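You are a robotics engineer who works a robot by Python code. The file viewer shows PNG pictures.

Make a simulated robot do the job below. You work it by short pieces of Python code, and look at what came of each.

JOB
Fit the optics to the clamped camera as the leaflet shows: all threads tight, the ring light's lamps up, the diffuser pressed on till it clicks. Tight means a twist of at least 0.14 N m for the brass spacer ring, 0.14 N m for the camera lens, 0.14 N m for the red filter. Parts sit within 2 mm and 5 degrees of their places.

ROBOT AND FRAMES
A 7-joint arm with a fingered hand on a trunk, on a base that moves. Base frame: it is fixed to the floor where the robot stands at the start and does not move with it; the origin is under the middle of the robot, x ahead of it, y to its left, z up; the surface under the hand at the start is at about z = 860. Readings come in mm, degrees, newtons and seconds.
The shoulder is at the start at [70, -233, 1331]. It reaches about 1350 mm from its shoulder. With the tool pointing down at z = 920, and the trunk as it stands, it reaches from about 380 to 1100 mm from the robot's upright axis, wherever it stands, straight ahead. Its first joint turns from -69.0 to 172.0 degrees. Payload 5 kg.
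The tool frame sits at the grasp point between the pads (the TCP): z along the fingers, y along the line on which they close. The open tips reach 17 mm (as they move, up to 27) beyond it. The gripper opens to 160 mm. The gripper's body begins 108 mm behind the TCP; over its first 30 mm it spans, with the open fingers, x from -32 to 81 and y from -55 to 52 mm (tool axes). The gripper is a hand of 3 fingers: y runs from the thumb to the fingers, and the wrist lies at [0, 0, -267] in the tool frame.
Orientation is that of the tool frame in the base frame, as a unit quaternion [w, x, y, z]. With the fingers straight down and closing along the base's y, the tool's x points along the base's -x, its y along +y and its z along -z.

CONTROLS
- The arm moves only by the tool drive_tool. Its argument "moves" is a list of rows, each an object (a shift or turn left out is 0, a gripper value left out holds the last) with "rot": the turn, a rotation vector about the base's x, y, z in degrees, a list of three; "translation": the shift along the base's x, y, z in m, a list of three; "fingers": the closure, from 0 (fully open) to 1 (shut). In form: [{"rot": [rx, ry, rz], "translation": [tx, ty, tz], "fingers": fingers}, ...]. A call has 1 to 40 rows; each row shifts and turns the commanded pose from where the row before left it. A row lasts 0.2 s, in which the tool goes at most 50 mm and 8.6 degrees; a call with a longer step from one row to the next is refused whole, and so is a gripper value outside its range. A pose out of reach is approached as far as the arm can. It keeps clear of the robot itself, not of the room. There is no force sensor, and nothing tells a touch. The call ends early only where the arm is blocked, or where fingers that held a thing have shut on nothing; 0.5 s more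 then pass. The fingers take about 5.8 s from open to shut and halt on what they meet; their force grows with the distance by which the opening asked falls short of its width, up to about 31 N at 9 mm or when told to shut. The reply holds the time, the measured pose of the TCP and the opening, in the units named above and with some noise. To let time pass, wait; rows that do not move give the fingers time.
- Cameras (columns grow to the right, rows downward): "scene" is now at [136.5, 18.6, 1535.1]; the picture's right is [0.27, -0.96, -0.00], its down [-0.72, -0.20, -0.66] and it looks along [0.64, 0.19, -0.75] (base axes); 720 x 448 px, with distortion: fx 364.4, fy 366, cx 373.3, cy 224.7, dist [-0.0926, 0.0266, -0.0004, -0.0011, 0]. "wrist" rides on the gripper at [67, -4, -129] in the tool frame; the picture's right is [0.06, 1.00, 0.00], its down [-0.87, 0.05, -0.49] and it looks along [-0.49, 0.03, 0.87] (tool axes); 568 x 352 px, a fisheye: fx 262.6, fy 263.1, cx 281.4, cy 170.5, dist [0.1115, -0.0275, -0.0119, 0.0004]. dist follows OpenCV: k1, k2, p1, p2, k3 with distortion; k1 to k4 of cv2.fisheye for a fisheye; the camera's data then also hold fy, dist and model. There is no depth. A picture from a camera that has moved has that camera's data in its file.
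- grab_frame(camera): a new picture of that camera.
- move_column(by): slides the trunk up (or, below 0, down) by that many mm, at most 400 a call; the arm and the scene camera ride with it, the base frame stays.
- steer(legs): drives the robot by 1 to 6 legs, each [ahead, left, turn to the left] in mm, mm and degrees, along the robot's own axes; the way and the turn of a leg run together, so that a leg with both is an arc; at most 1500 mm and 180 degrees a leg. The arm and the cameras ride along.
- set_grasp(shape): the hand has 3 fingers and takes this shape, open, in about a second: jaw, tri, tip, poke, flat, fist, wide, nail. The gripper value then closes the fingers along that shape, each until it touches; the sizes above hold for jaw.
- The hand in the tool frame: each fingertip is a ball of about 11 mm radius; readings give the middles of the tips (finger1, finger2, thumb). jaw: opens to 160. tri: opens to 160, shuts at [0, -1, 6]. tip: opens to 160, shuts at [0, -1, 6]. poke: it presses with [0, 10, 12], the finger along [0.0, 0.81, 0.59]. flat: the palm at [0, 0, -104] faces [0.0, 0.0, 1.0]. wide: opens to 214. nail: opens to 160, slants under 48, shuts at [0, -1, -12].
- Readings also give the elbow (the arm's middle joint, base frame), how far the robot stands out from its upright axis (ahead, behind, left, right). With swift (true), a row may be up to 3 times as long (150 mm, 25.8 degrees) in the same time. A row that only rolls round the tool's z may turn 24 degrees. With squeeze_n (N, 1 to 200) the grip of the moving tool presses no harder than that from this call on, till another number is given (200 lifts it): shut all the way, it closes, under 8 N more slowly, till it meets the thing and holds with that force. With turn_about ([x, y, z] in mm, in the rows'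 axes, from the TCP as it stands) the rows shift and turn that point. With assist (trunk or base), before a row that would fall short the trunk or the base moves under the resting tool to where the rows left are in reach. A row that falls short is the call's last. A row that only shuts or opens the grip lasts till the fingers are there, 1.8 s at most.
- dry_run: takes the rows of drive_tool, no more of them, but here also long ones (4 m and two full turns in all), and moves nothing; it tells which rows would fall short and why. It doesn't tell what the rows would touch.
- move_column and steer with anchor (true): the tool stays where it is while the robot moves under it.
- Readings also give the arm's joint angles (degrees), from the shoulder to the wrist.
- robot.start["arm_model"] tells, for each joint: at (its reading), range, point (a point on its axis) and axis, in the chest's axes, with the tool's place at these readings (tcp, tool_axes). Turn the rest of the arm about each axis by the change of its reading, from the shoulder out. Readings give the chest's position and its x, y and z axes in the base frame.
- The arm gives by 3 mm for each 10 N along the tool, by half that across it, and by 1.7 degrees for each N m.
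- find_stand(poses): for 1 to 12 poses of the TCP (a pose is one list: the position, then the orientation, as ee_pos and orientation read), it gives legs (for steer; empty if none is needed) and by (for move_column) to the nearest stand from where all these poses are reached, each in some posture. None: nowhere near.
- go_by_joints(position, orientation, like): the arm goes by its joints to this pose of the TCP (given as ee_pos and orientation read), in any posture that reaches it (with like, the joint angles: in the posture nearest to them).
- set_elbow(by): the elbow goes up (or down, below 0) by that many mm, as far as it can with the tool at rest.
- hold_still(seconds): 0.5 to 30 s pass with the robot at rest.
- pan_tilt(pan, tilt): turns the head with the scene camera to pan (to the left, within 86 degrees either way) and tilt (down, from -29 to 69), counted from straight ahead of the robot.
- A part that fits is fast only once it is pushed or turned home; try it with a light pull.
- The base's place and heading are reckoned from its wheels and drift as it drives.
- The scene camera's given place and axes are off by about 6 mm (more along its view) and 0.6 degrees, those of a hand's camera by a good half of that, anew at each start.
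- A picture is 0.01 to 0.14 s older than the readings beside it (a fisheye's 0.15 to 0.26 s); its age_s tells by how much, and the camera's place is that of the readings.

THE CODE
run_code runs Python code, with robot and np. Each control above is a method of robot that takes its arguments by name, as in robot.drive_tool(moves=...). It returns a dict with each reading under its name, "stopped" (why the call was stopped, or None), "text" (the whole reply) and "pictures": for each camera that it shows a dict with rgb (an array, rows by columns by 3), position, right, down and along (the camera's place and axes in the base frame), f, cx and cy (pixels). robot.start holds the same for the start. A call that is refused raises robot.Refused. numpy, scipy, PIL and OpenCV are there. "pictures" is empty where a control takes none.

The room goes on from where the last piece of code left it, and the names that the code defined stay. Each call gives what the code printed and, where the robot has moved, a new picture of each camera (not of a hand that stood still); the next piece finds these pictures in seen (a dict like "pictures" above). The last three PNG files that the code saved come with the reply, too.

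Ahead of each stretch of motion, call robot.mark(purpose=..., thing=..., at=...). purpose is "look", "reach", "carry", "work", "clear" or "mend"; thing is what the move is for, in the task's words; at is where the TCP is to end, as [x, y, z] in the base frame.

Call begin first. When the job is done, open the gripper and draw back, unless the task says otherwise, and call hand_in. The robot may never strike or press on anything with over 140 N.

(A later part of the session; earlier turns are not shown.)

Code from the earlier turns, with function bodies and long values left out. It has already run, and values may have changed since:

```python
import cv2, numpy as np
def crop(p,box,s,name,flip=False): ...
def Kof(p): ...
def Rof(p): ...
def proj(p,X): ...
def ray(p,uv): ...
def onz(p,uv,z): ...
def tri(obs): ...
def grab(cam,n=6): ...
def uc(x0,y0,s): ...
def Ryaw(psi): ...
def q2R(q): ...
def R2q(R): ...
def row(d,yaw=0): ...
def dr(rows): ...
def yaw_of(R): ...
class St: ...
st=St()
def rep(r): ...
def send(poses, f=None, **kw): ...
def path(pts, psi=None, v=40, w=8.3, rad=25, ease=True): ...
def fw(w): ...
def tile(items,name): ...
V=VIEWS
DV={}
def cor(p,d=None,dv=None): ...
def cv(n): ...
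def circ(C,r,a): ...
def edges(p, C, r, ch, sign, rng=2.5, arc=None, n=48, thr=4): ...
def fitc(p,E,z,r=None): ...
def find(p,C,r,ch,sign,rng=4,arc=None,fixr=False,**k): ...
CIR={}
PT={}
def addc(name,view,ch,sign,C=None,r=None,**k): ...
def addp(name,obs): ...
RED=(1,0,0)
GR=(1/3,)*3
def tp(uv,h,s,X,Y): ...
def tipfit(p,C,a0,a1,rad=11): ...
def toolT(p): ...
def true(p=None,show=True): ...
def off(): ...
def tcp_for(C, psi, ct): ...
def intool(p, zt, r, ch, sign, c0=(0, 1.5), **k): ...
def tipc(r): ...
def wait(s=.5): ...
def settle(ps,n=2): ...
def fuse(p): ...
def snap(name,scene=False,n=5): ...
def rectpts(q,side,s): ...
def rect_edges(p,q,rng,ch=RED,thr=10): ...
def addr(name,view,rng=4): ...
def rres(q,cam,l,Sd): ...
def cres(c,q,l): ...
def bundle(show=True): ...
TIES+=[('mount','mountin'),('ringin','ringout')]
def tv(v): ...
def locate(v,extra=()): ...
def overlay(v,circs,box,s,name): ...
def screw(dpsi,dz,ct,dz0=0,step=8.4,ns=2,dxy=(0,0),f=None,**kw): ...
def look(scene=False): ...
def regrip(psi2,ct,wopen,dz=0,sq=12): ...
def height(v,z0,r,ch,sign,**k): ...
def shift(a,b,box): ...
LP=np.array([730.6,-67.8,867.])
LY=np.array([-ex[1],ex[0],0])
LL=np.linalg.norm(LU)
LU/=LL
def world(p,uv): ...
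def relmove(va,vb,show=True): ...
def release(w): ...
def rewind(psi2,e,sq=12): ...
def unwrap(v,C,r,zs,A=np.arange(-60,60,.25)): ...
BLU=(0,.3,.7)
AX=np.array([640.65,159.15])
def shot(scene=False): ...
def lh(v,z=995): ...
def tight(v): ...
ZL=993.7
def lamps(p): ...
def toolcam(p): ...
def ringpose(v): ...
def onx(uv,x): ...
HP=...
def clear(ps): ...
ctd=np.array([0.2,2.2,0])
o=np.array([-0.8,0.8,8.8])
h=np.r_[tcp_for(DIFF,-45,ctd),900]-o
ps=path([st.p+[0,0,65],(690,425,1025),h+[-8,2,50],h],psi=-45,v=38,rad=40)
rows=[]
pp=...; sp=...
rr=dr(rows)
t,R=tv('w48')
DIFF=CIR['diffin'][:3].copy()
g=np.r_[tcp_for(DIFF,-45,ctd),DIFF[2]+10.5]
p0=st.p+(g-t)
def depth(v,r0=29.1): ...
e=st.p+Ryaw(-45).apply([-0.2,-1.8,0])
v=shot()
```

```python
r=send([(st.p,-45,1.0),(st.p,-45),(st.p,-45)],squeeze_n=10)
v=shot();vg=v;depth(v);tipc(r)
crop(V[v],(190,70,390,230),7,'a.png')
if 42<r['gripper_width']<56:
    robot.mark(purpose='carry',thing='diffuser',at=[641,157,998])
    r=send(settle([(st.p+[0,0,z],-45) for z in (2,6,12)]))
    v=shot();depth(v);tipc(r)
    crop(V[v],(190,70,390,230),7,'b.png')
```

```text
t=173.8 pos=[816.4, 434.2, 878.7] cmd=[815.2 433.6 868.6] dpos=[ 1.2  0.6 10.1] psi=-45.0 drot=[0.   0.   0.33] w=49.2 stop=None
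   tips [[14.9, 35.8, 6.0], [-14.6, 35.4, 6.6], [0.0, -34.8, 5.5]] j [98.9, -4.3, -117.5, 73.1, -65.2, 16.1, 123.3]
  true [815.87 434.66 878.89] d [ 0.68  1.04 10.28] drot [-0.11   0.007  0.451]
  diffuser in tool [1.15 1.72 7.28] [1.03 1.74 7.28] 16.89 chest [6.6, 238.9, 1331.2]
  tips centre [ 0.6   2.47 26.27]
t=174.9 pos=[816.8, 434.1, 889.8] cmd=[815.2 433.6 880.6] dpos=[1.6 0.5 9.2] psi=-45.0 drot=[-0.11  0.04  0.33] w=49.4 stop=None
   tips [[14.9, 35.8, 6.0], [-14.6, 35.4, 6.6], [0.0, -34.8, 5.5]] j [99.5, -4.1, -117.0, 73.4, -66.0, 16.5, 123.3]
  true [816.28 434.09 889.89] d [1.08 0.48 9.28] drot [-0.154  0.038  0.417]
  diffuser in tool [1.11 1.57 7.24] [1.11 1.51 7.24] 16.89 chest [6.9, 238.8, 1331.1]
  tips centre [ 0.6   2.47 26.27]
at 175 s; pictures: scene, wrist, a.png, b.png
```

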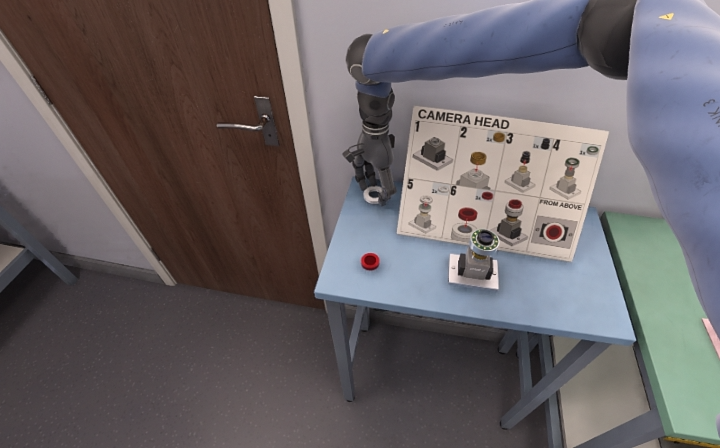

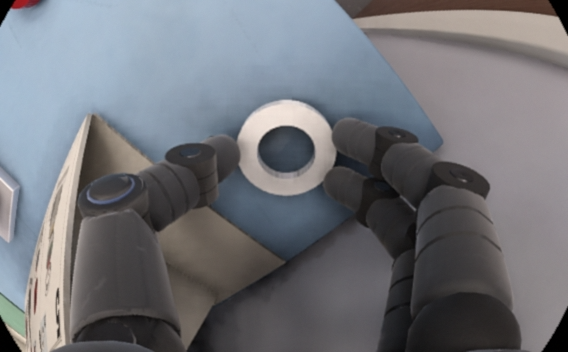

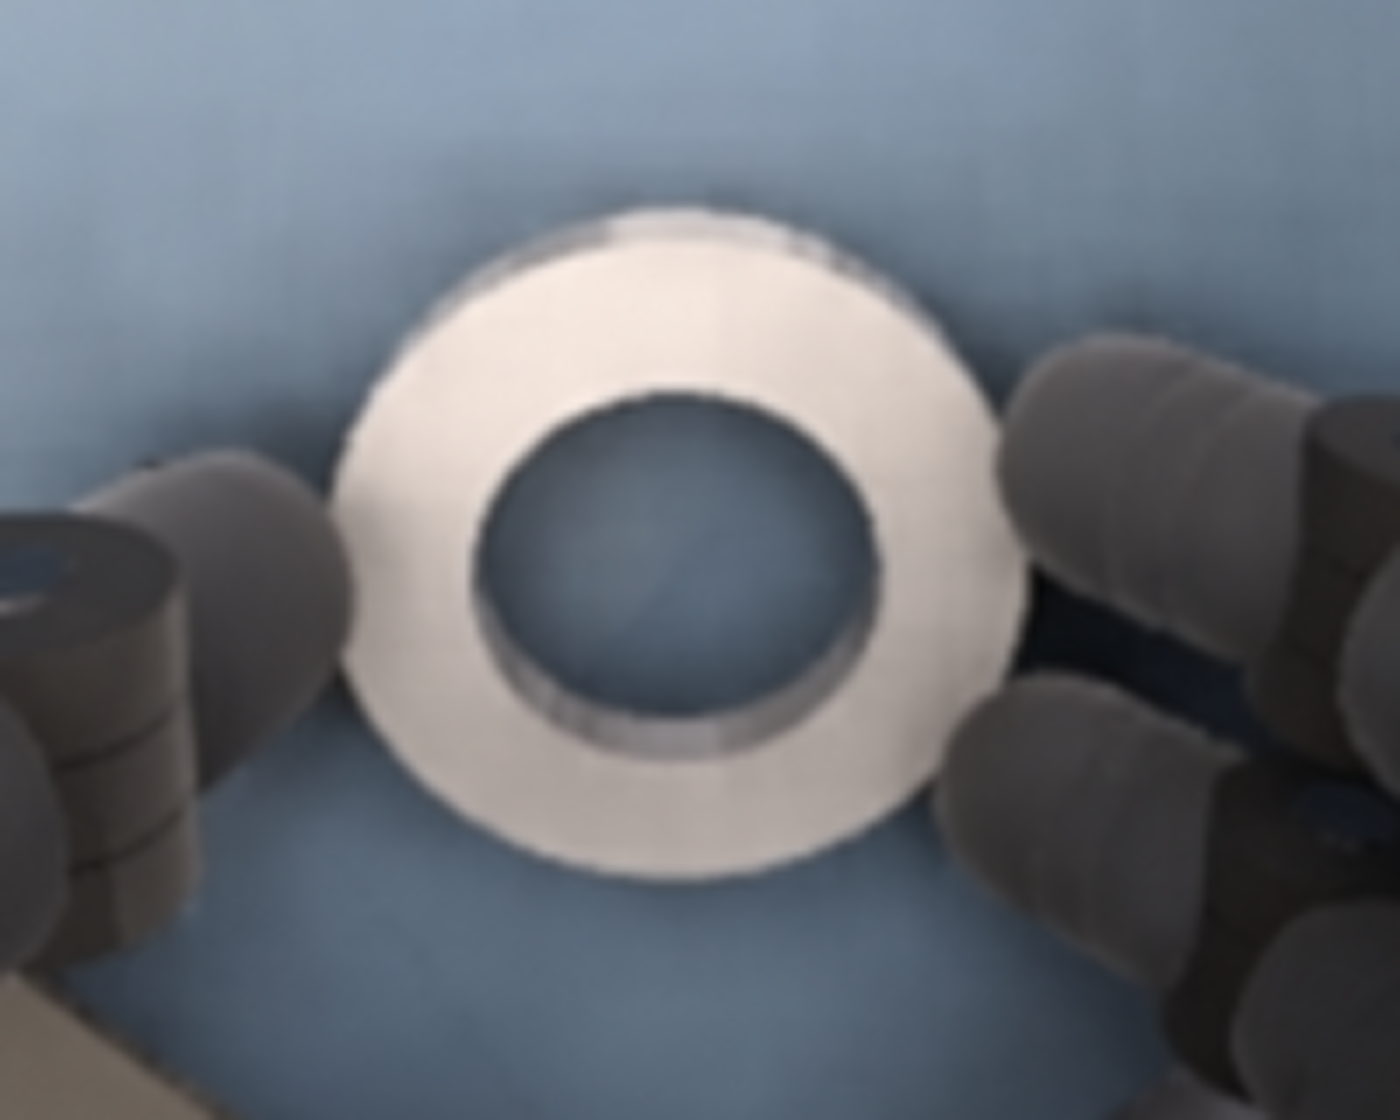

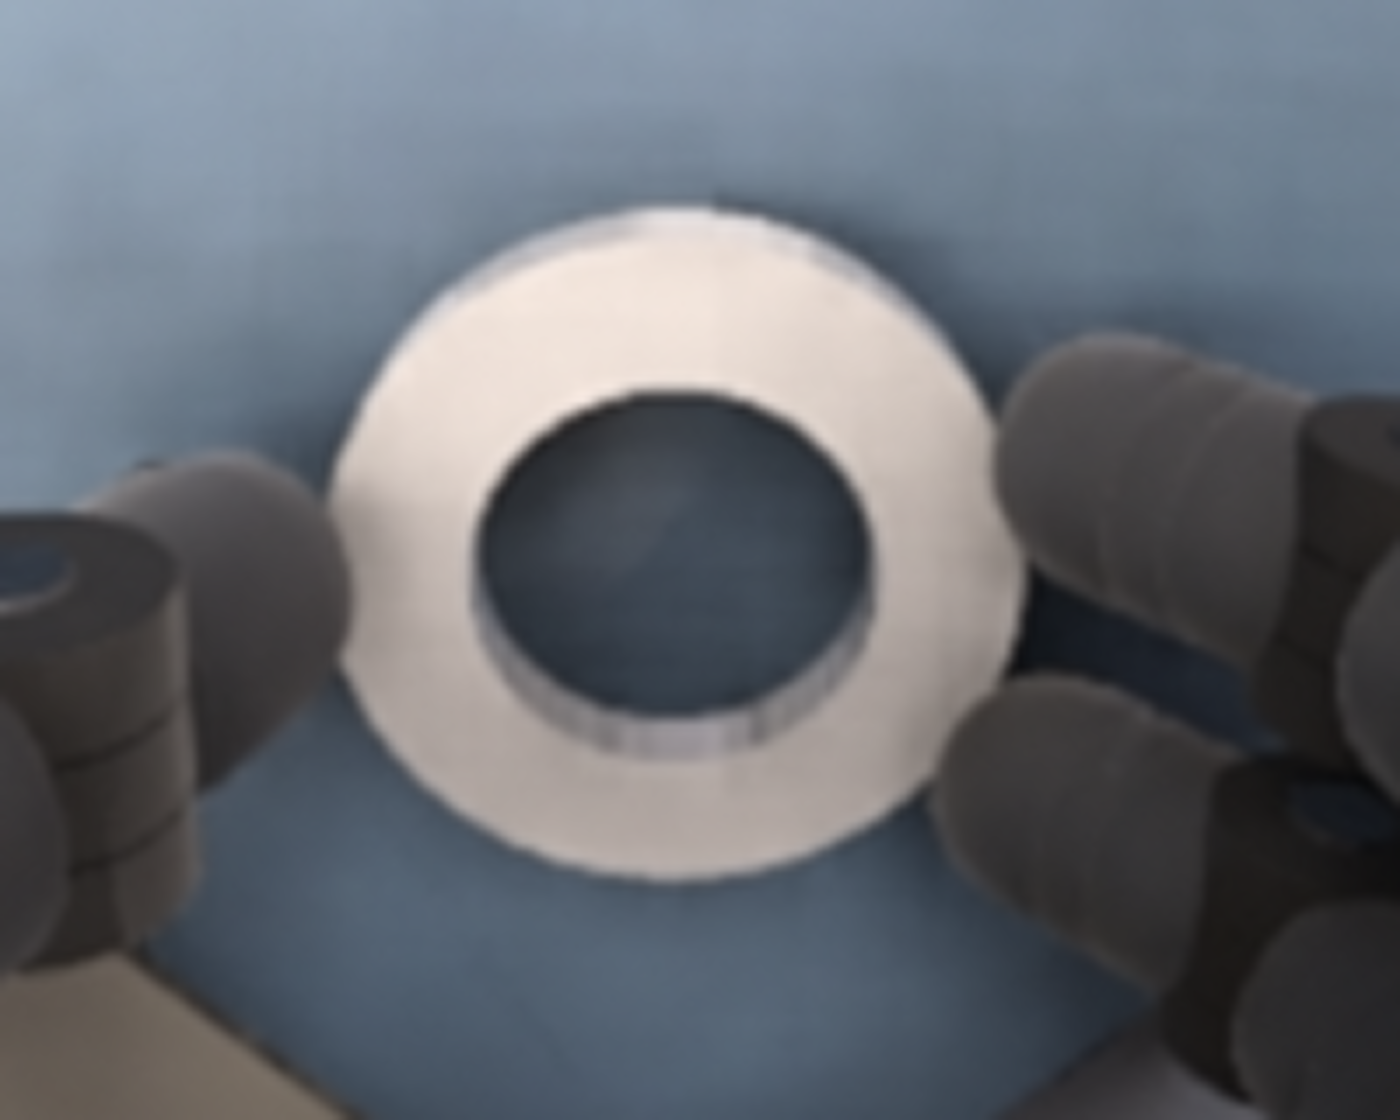

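```python
ctd=np.array([1.1,1.55,7.2]);o=np.array([-1.0,1.0,10.])
h=np.r_[tcp_for(AX,15,ctd),ZL+15.3+6]-o
ps=path([st.p+[-12,3,45],(690,425,1010),h+[0,60,22],h+[0,0,18],h],psi=15,v=30,rad=40);print(len(ps),clear(ps),clear(ps[:1]))
if clear(ps).min()>3:
    r=send(settle(ps))
    v=look();t,R=tv(v);c1=depth(v);X=t+R@c1;print(X)
    print(find(cv(v),np.r_[AX,993.6],16,GR,1,arc=[(115,245)],fixr=True,n=90,rng=3,thr=12)[1:])
    overlay(v,[(X-[0,0,8],16.8),(np.r_[AX,ZL],16)],(190,70,390,230),7,'a.png')
```

```text
17 [14.9 18.8] [14.9 18.8]
t=178.9 pos=[643.7, 154.2, 1014.3] cmd=[ 643.1  156.9 1005. ] dpos=[ 0.6 -2.7  9.3] psi=15.0 drot=[-0.34 -0.04  0.63] w=49.4 stop=None
   tips [[14.9, 35.8, 6.0], [-14.6, 35.4, 6.6], [0.0, -34.8, 5.5]] j [117.7, 26.6, -120.4, 120.0, -63.5, 12.8, 74.0]
  true [ 643.52  154.1  1014.24] d [ 0.41 -2.83  9.24] drot [-0.23   0.038  0.478]
  loc w53 [ 2 10 14 14] [ 643.44  155.13 1014.78] off [ 0.33 -1.81  9.78] drot [-0.19  0.04  0.51] sd [0.33 0.3  0.32]
  diffuser in tool [0.88 1.56 7.45] [1.03 1.48 7.45] 16.83 chest [7.2, 235.5, 1331.1]
[ 642.04486182  156.256842   1007.32350678]
(array([640.85517475, 158.728844  , 993.6       ]), 16, np.float64(0.07679334728440423))
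at 179 s; pictures: scene, wrist, a.png
```

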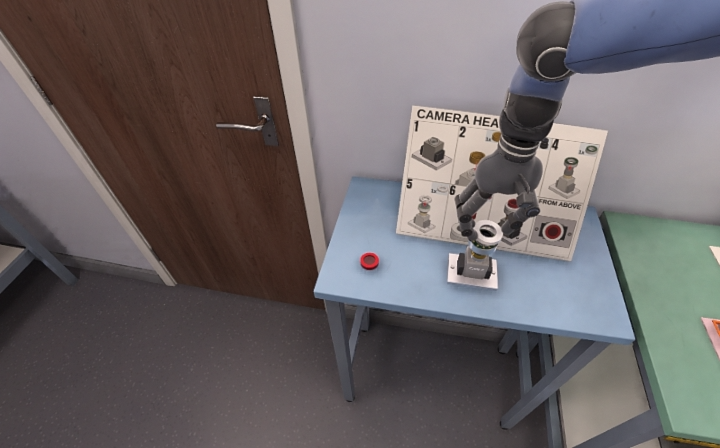

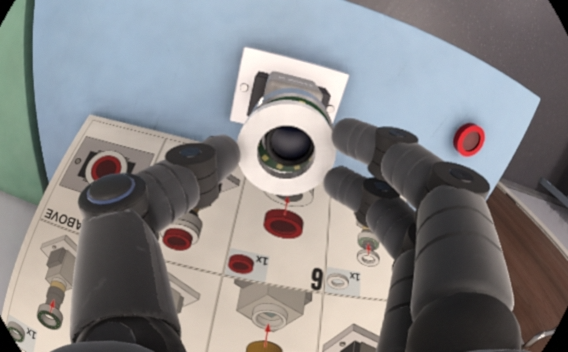

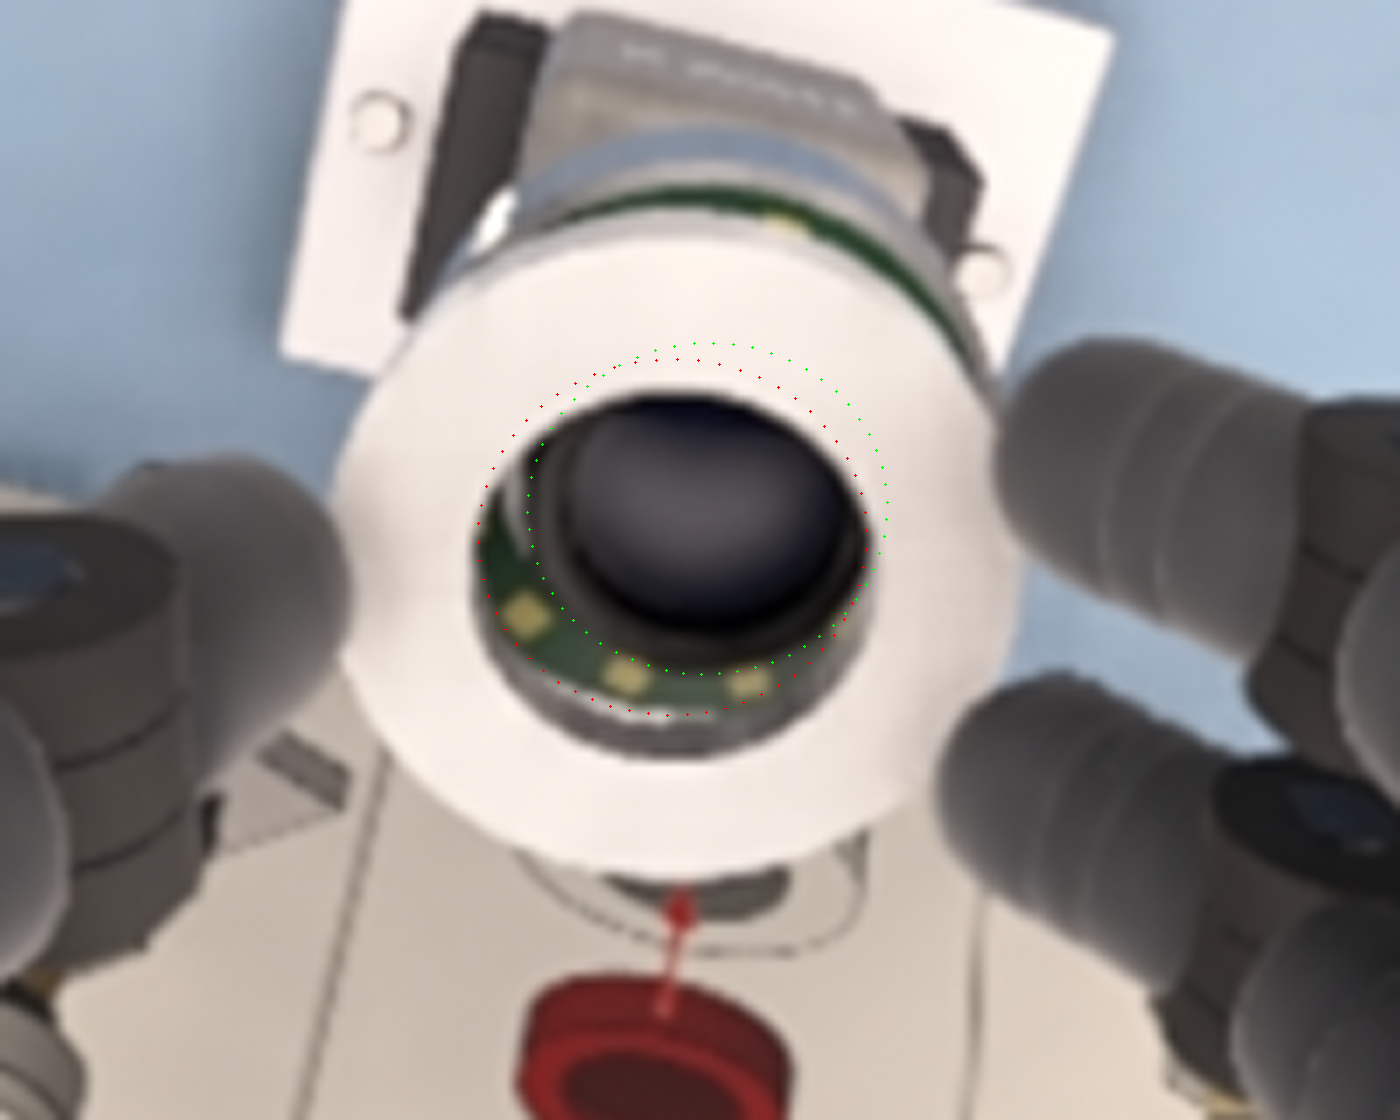

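```python
TG=np.array([640.45,158.95])
d=TG-X[:2];p0=st.p+np.r_[d,0]
r=send(settle([(st.p+np.r_[d*.6,-1],15),(p0-[0,0,2.8],15),(p0-[0,0,4.3],15)]))
v=look();t,R=tv(v);c1=depth(v);X=t+R@c1;print(X)
overlay(v,[(X-[0,0,8],16.8),(np.r_[AX,ZL],16)],(190,70,390,230),7,'a.png')
d=TG-X[:2]
if np.linalg.norm(d)<1.3:
    p0=st.p+np.r_[d,0]
    r=send(settle([(p0-[0,0,z],15) for z in (0.3,1.5,3,5,7)]))
    v=look();t,R=tv(v);c1=depth(v);X=t+R@c1;print(X)
    overlay(v,[(np.r_[AX,ZL],16)],(190,70,390,230),7,'b.png')
```

```text
t=180.0 pos=[641.8, 159.5, 1010.8] cmd=[ 641.5  159.6 1000.7] dpos=[ 0.3 -0.1 10.1] psi=15.0 drot=[-0.34 -0.04  0.63] w=49.4 stop=None
   tips [[14.9, 35.8, 6.0], [-14.6, 35.4, 6.6], [0.0, -34.8, 5.5]] j [117.3, 26.2, -120.3, 120.1, -63.4, 12.3, 74.6]
  true [ 641.35  159.12 1010.44] d [-0.17 -0.51  9.74] drot [-0.289  0.005  0.532]
  loc w54 [ 2 10 14 14] [ 641.08  159.41 1010.17] off [-0.44 -0.22  9.47] drot [-0.28  0.02  0.54] sd [0.28 0.29 0.3 ]
  diffuser in tool [1.02 1.54 7.35] [1.09 1.46 7.35] 16.8 chest [7.4, 235.5, 1331.1]
[ 639.63423022  160.48397579 1002.8164623 ]
at 180 s; pictures: scene, wrist, a.png
```

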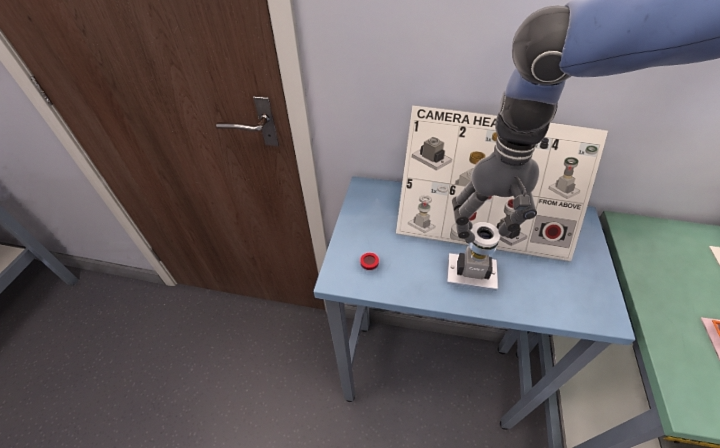

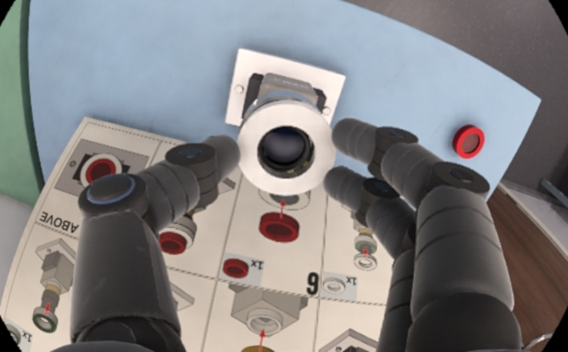

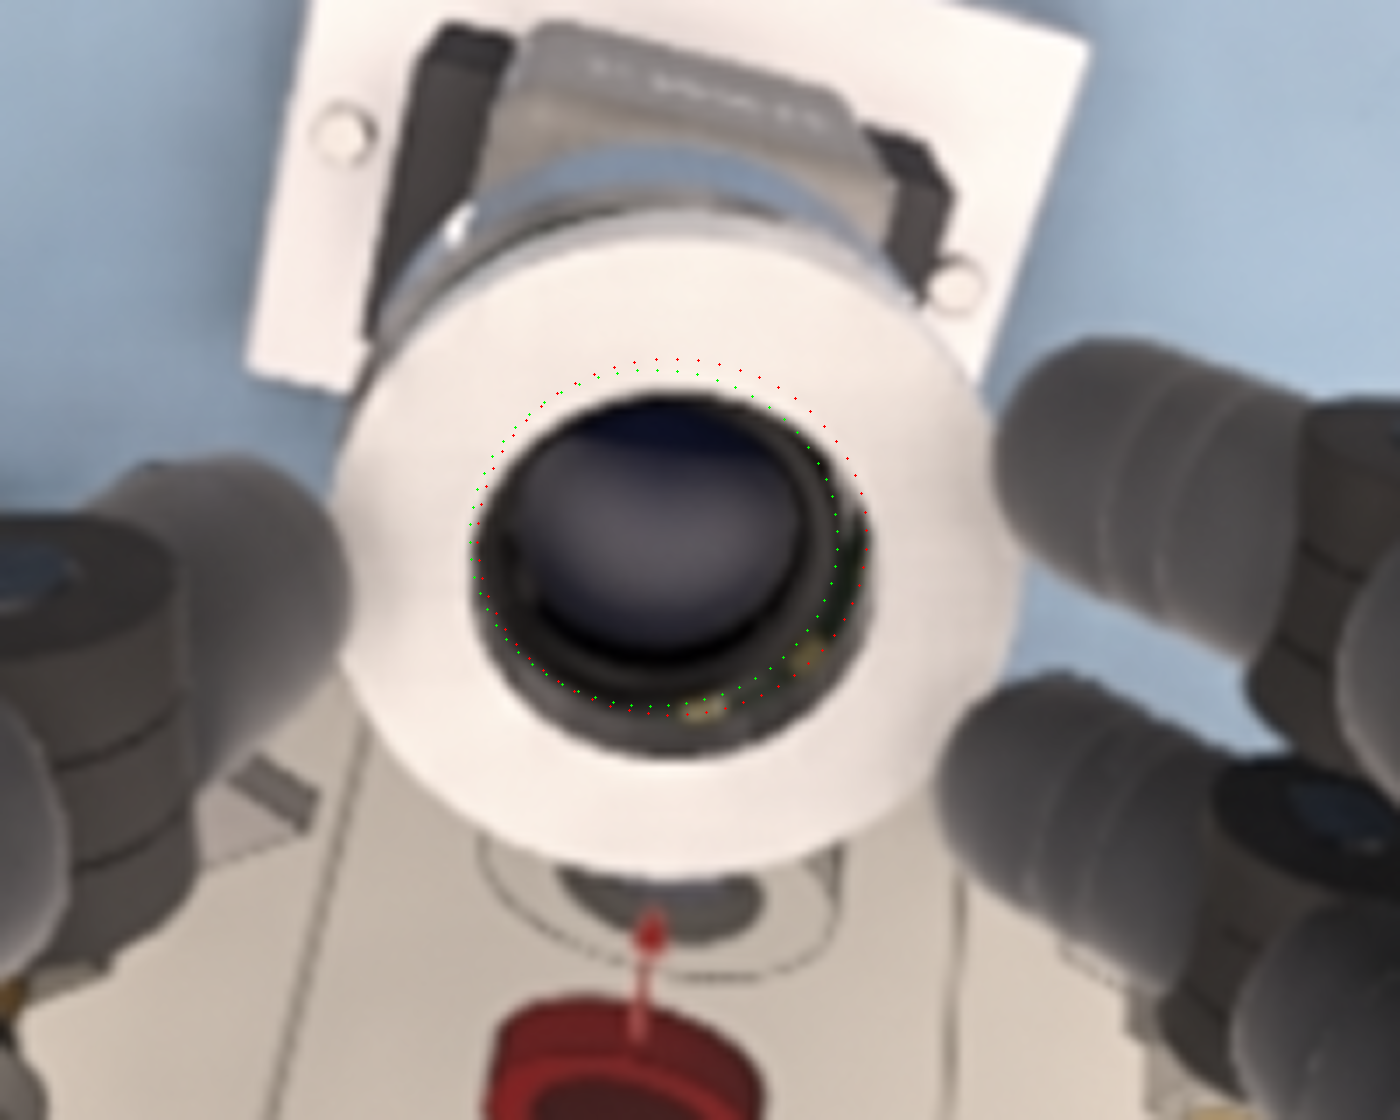

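```python
d=(TG-X[:2])*.75;p0=st.p+np.r_[d,-0.3]
r=send(settle([(p0,15)]))
v=look();t,R=tv(v);c1=depth(v);X=t+R@c1;print(X)
overlay(v,[(X-[0,0,8],16.8),(np.r_[AX,ZL],16)],(190,70,390,230),7,'a.png')
d=TG-X[:2]
if np.linalg.norm(d)<1.0:
    p0=st.p+np.r_[d*.7,0]
    r=send(settle([(p0-[0,0,z],15) for z in (0.5,1.5,3,4.5,6)]))
    v=look();t,R=tv(v);c1=depth(v);X=t+R@c1;print(X)
    overlay(v,[(np.r_[AX,ZL],16)],(190,70,390,230),7,'b.png')
```

```text
t=180.8 pos=[642.2, 157.5, 1008.5] cmd=[ 642.1  158.5 1000.4] dpos=[ 0.1 -1.   8.1] psi=15.0 drot=[-0.34 -0.04  0.51] w=49.4 stop=None
   tips [[14.9, 35.8, 6.0], [-14.6, 35.4, 6.6], [0.0, -34.8, 5.5]] j [117.2, 26.3, -120.4, 120.0, -63.4, 12.3, 74.4]
  true [ 642.28  157.83 1009.25] d [ 0.15 -0.65  8.85] drot [-0.35  0.07  0.51]
  loc w55 [ 2 10 14 14] [ 642.24  158.34 1009.59] off [ 0.11 -0.14  9.19] drot [-0.33  0.07  0.5 ] sd [0.29 0.28 0.3 ]
  diffuser in tool [0.95 1.52 7.39] [1.12 1.42 7.39] 16.82 chest [7.5, 235.6, 1331.0]
[ 640.77305238  159.3684154  1002.18946109]
t=182.3 pos=[642.1, 157.5, 1003.0] cmd=[641.9 158.2 994.4] dpos=[ 0.2 -0.7  8.6] psi=15.0 drot=[-0.34 -0.04  0.51] w=49.6 stop=None
   tips [[14.9, 35.8, 6.0], [-15.1, 35.7, 7.2], [-0.2, -36.3, 4.0]] j [116.8, 26.3, -120.5, 120.1, -63.3, 11.9, 74.4]
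  true [ 641.31  157.34 1004.07] d [-0.59 -0.85  9.67] drot [-0.301  0.039  0.504]
  loc w56 [ 2  9 14 14] [ 641.06  157.96 1004.52] off [-0.84 -0.23 10.12] drot [-0.27  0.04  0.51] sd [0.29 0.28 0.31]
  diffuser in tool [0.84 1.78 7.9 ] [0.89 1.82 7.9 ] 16.77 chest [7.4, 235.6, 1331.1]
[639.71020475 159.43663936 996.60850098]
at 182 s; pictures: scene, wrist, a.png, b.png
```

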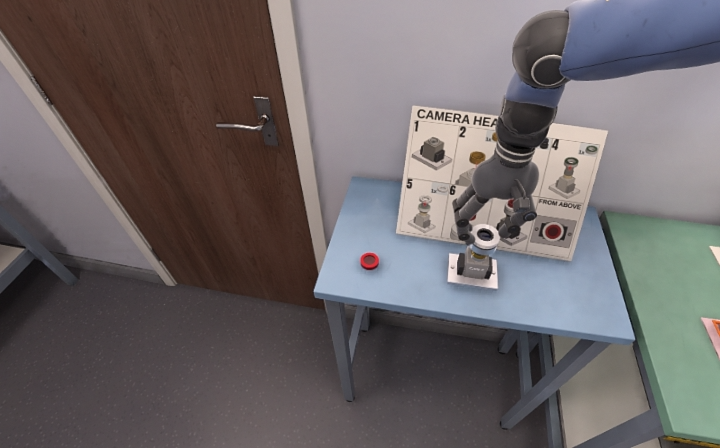

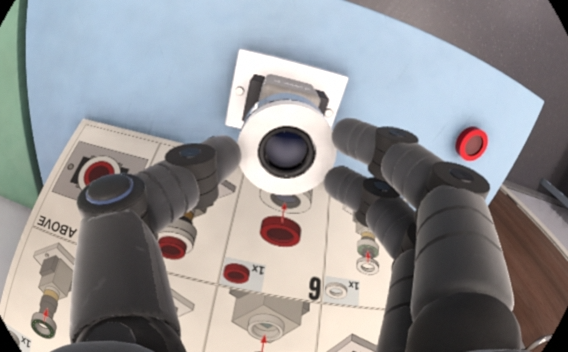

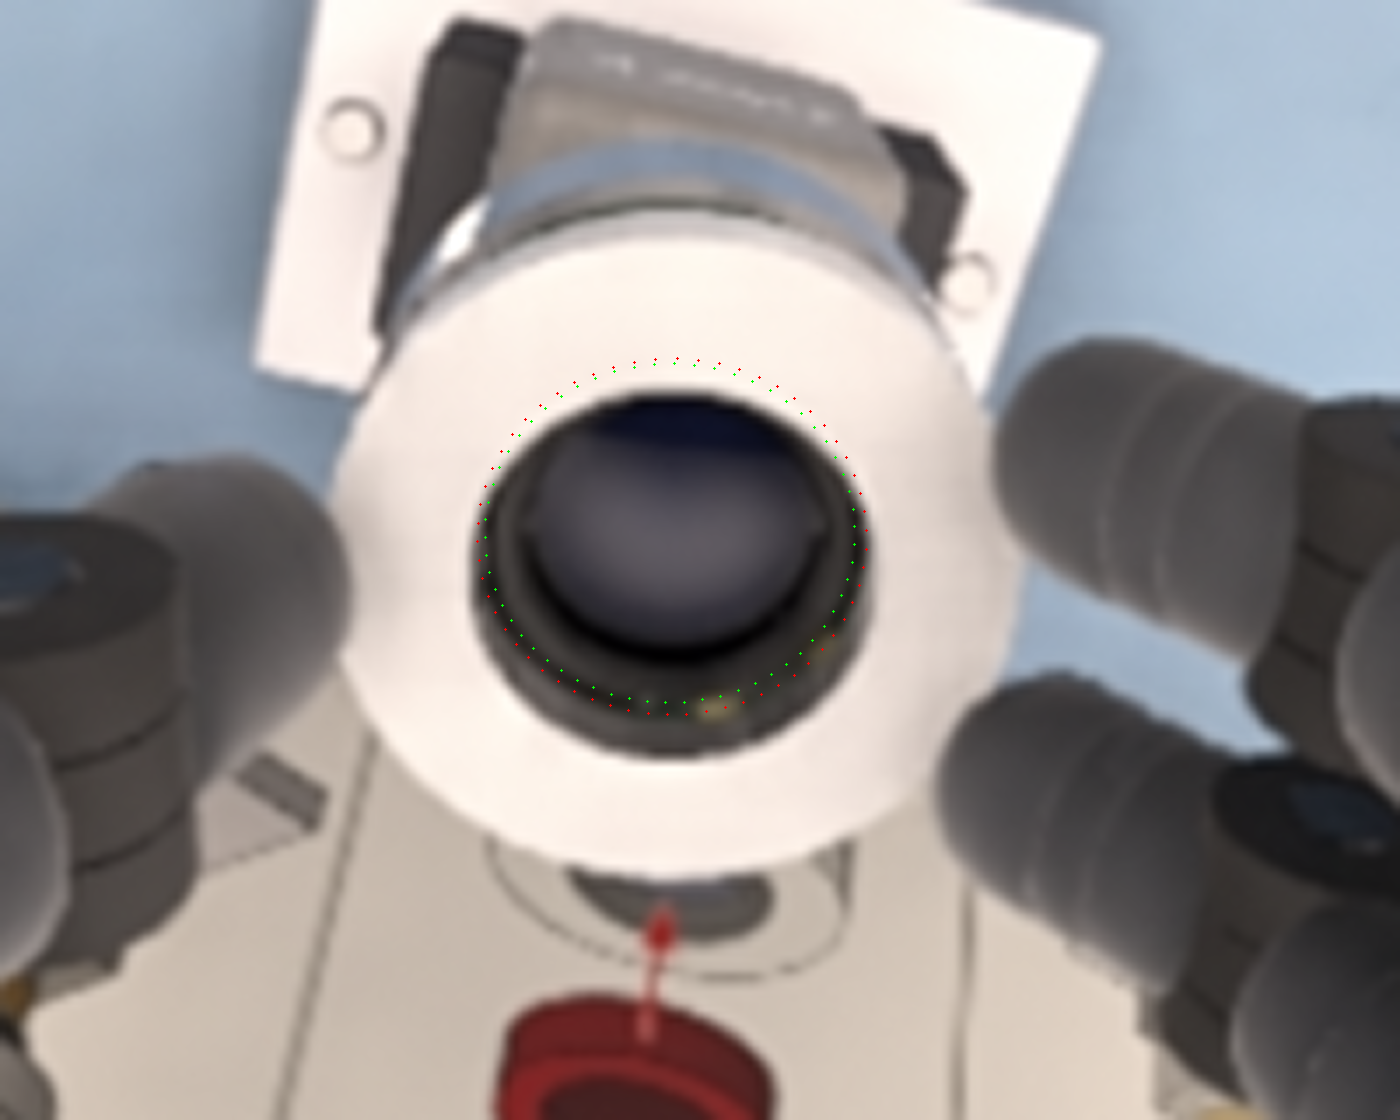

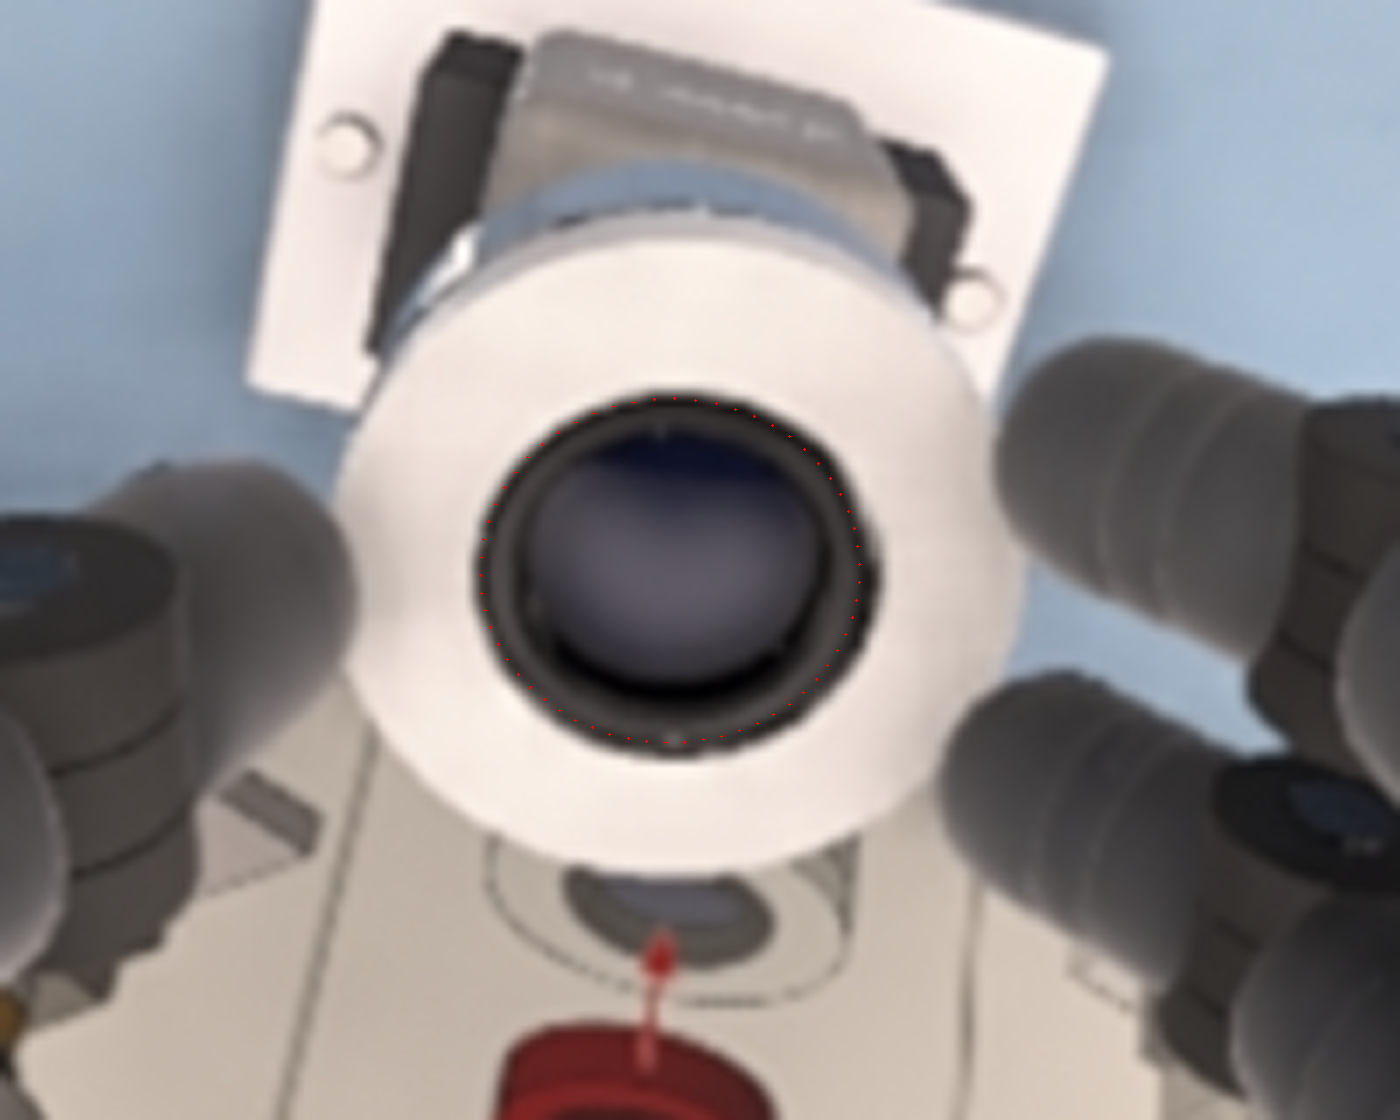

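```python
robot.mark(purpose='work',thing='diffuser',at=[641,158,997])
def dh(v):
    height(v,991.5,16.8,RED,1,rng=5,arc=[(-100,100)]);height(v,991.5,29.1,RED,-1,rng=5,arc=[(-70,70),(130,230)])
dh(v)
p0=st.p+[0.3,-0.2,0]
r=send(settle([(p0-[0,0,z],15) for z in (1.5,3,4.5,6)]))
va=v;v=look();t,R=tv(v);c1=depth(v);print(t+R@c1);dh(v);relmove(va,v)
overlay(v,[(np.r_[AX,ZL],16)],(190,70,390,230),7,'a.png')
```

```text
w56 psi 15 tcp z 1004.52 top z, r [994.67  16.87] free [642.01 160.25 991.5 ] 27
w56 psi 15 tcp z 1004.52 top z, r [992.84  30.91] free [641.02 159.9  991.5 ] 27
t=183.6 pos=[641.3, 157.6, 998.6] cmd=[642.2 158.  988.4] dpos=[-0.9 -0.4 10.2] psi=15.0 drot=[-0.34 -0.04  0.51] w=49.8 stop=None
   tips [[14.9, 35.8, 6.0], [-15.1, 35.5, 6.8], [-0.2, -36.3, 4.0]] j [116.4, 26.2, -120.6, 120.0, -63.2, 11.4, 74.4]
  true [641.07 158.22 999.19] d [-1.14  0.23 10.79] drot [-0.288  0.017  0.629]
  loc w57 [ 2  9 14 14] [641.27 158.55 999.78] off [-0.93  0.56 11.38] drot [-0.27  0.01  0.61] sd [0.27 0.29 0.3 ]
  diffuser in tool [0.9  1.54 7.35] [0.67 1.36 7.35] 16.93 chest [7.4, 235.5, 1331.1]
[640.26285958 159.64290072 992.42099978]
w57 psi 15 tcp z 999.78 top z, r [991.68  17.01] free [640.36 159.81 991.5 ] 27
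w57 psi 15 tcp z 999.78 top z, r [991.74  29.23] free [640.45 159.88 991.5 ] 28
  move w56->w57: rot [ 0.033  0.004 -0.007] shift [ 0.31  0.55 -4.84] n 62 res 0.034
at 184 s; pictures: scene, wrist, a.png
```

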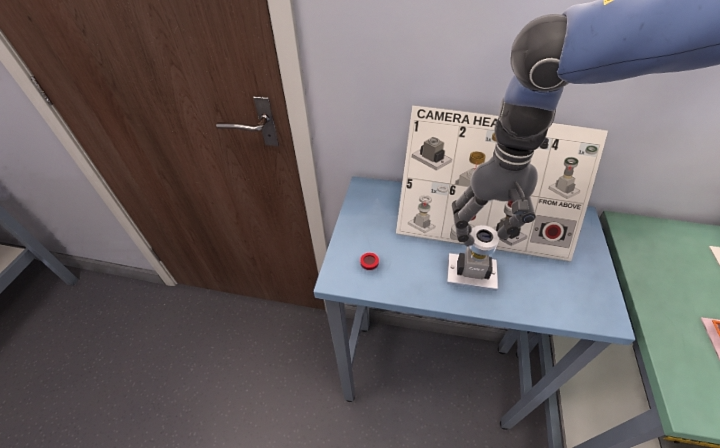

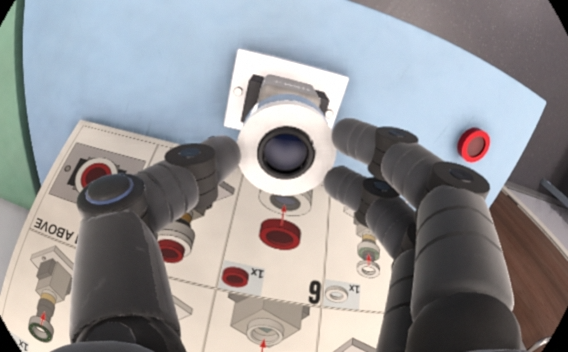

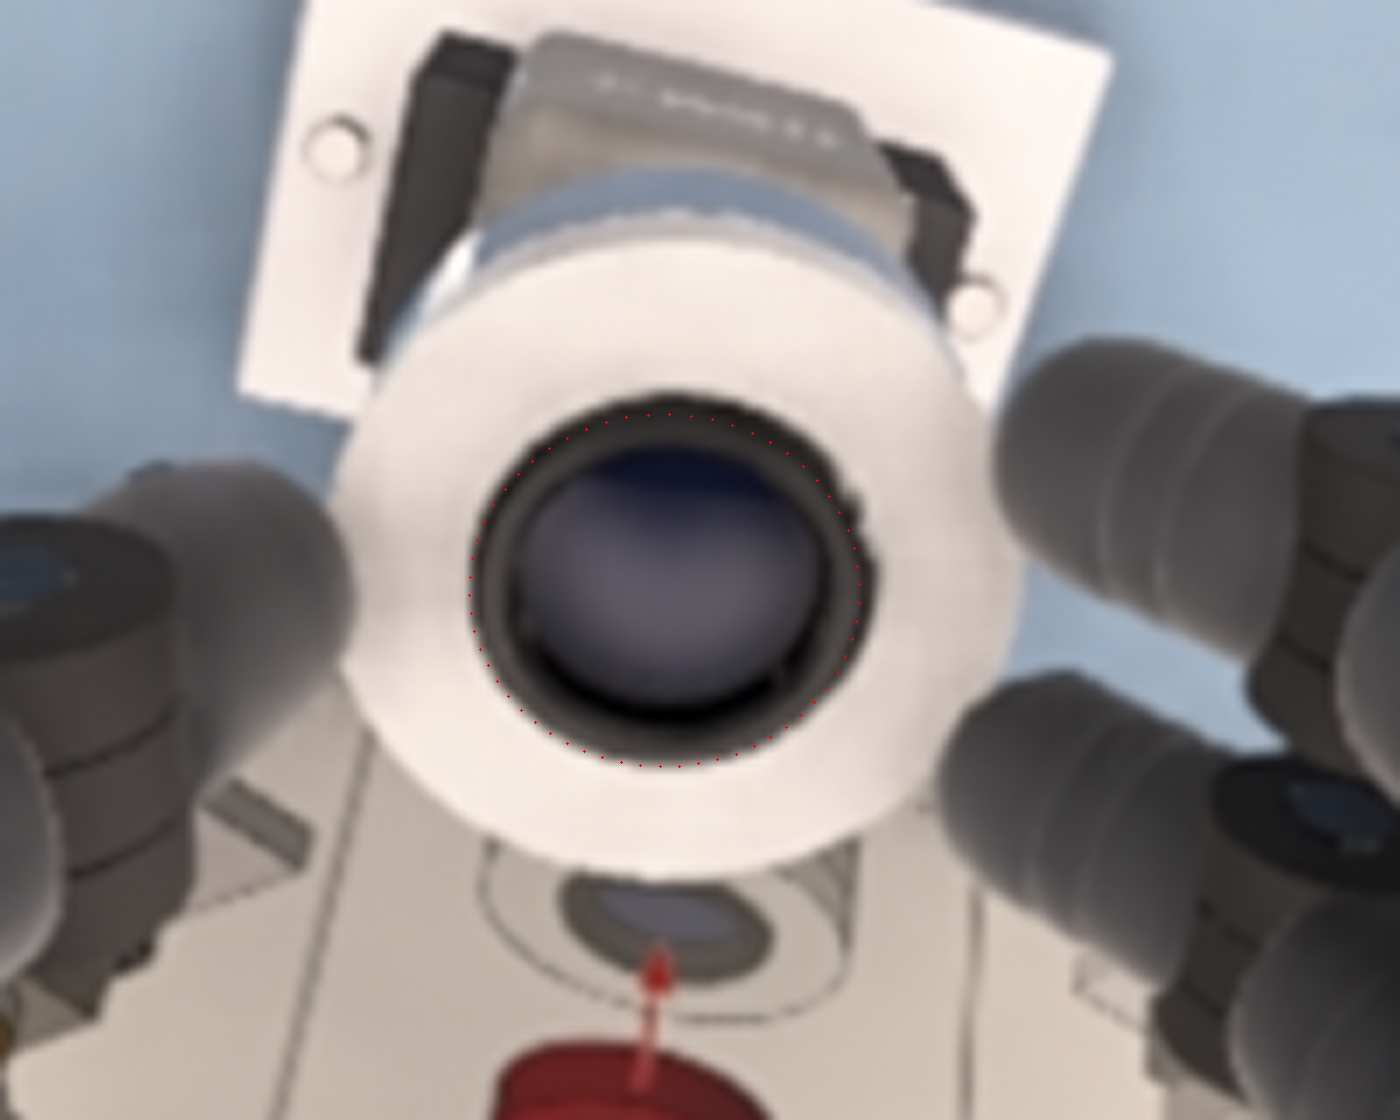

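```python
p0=st.p+[0.1,-0.4,0]
r=send(settle([(p0-[0,0,z],15) for z in (1.5,3,4.5)]),squeeze_n=18)
va=v;v=look();t,R=tv(v);c1=depth(v);print(t+R@c1);dh(v);relmove(va,v)
overlay(v,[(np.r_[AX,ZL],16)],(190,70,390,230),7,'a.png')
```

```text
t=185.1 pos=[642.4, 158.0, 998.2] cmd=[642.3 157.6 983.9] dpos=[ 0.1  0.4 14.3] psi=15.0 drot=[-0.34 -0.04  0.51] w=50.4 stop=None
   tips [[14.9, 35.8, 6.0], [-15.1, 35.6, 5.6], [-0.2, -36.3, 4.0]] j [116.1, 26.2, -120.6, 119.8, -63.2, 11.3, 74.2]
  true [642.75 158.65 997.98] d [ 0.45  1.06 14.08] drot [-0.223 -0.046  0.543]
  loc w58 [ 2  8 14 14] [641.67 158.33 998.24] off [-0.64  0.74 14.34] drot [-0.23 -0.01  0.54] sd [0.27 0.32 0.32]
  diffuser in tool [0.94 1.68 6.18] [0.82 1.56 6.18] 17.0 chest [3.9, 235.5, 1329.9]
[640.46310319 159.58994781 992.048087  ]
w58 psi 15 tcp z 998.24 top z, r [991.66  16.93] free [640.54 159.8  991.5 ] 26
w58 psi 15 tcp z 998.24 top z, r [989.38  30.77] free [639.41 159.44 991.5 ] 25
  move w57->w58: rot [ 0.027 -0.023  0.018] shift [ 0.36 -0.21 -1.63] n 51 res 0.034
at 185 s; pictures: scene, wrist, a.png
```

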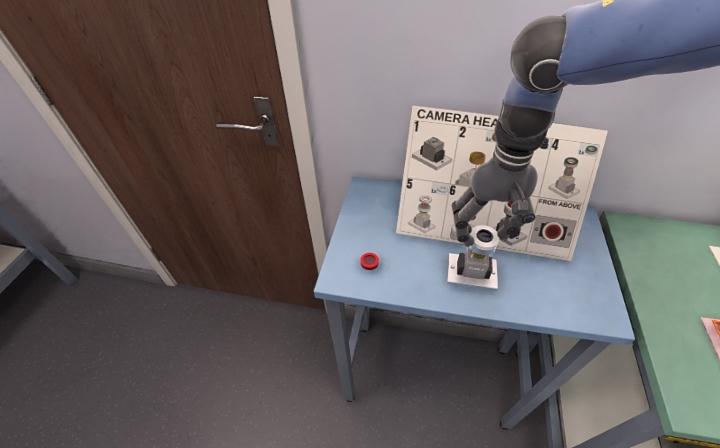

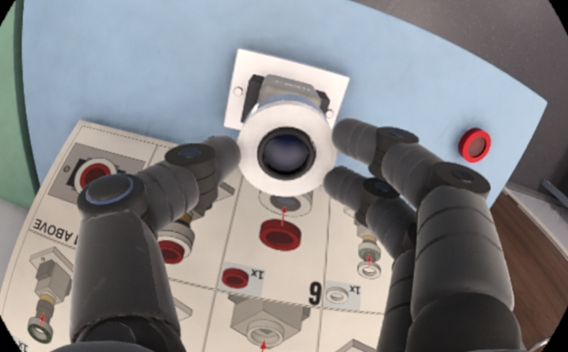

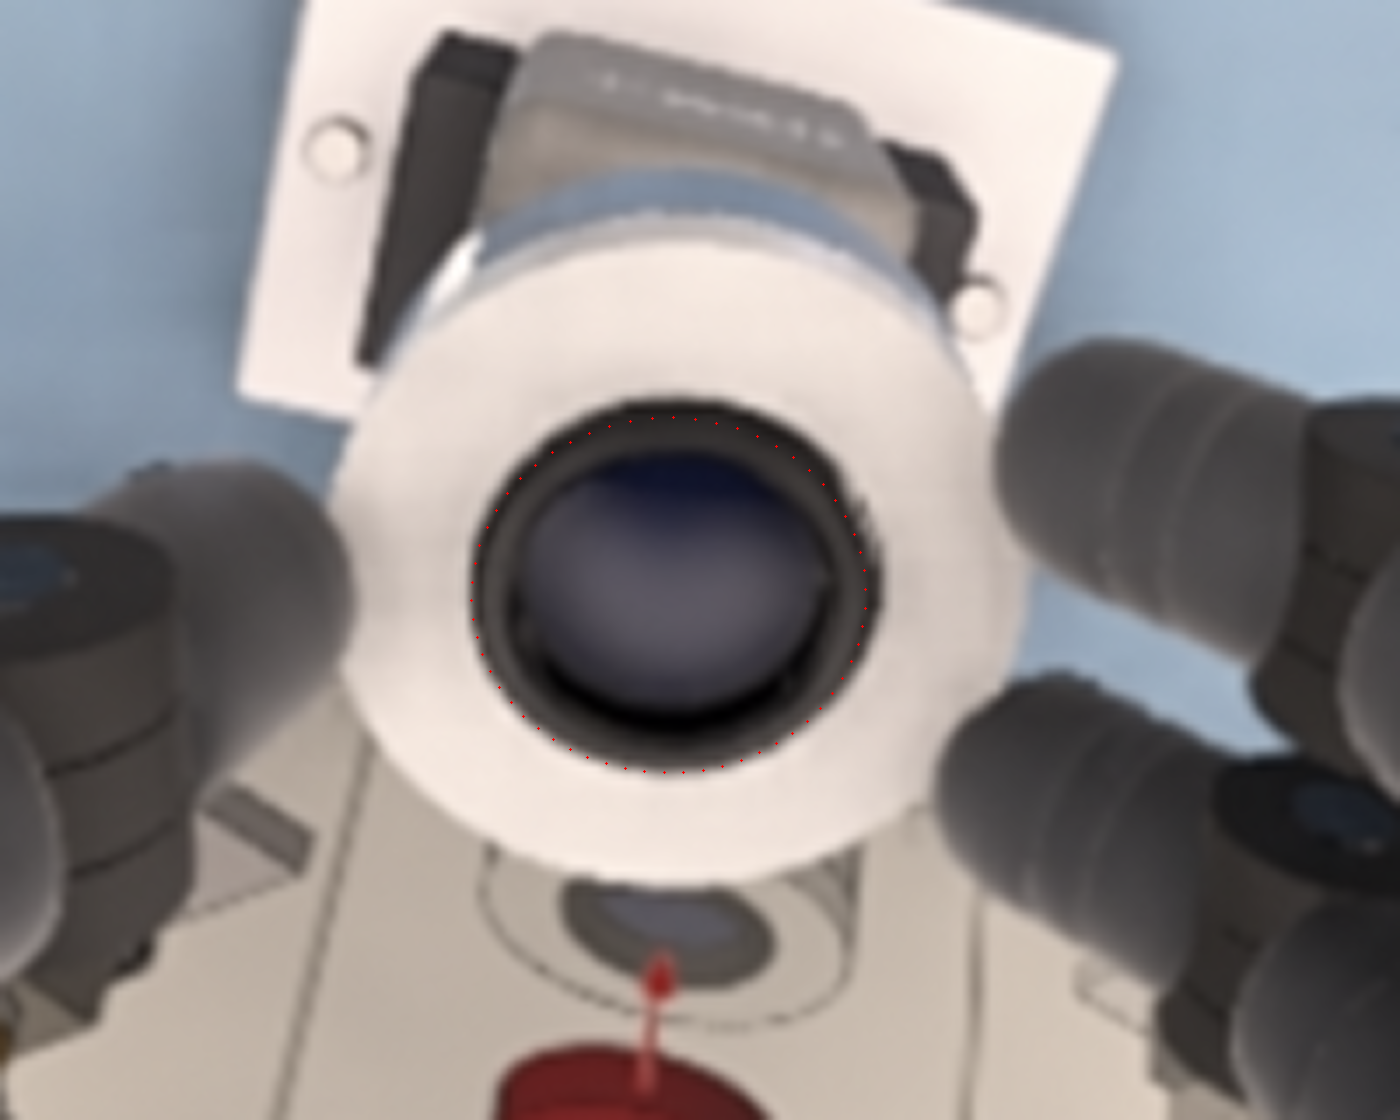

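```python
p0=st.p+[0,-0.3,0]
r=send(settle([(p0-[0,0,z],15) for z in (0.5,2,3.5,5)]),squeeze_n=26)
va=v;v=look();t,R=tv(v);c1=depth(v);print(t+R@c1);dh(v);relmove(va,v)
overlay(v,[(np.r_[AX,ZL],16)],(190,70,390,230),7,'a.png')
```

```text
t=186.8 pos=[642.9, 158.3, 996.1] cmd=[642.3 157.3 978.9] dpos=[ 0.6  1.  17.2] psi=15.0 drot=[-0.33 -0.16  0.63] w=49.9 stop=None
   tips [[15.3, 34.4, 5.8], [-15.6, 33.9, 5.8], [-0.4, -35.1, 4.3]] j [116.0, 26.1, -120.6, 119.6, -63.3, 11.2, 74.1]
  true [642.58 158.27 996.19] d [ 0.28  0.99 17.29] drot [-0.296 -0.074  0.556]
  loc w59 [ 2  8 14 14] [642.12 158.14 997.15] off [-0.19  0.85 18.25] drot [-0.3  -0.07  0.56] sd [0.26 0.27 0.32]
  diffuser in tool [0.91 1.98 5.69] [0.91 1.76 5.69] 17.03 chest [4.5, 236.2, 1330.8]
[640.77418247 159.5565707  991.45302321]
w59 psi 15 tcp z 997.15 top z, r [991.32  16.73] free [640.6  159.53 991.5 ] 27
w59 psi 15 tcp z 997.15 top z, r [991.58  29.15] free [640.55 159.57 991.5 ] 27
  move w58->w59: rot [-0.065 -0.092  0.06 ] shift [ 0.37 -0.21 -0.95] n 60 res 0.029
at 187 s; pictures: scene, wrist, a.png
```

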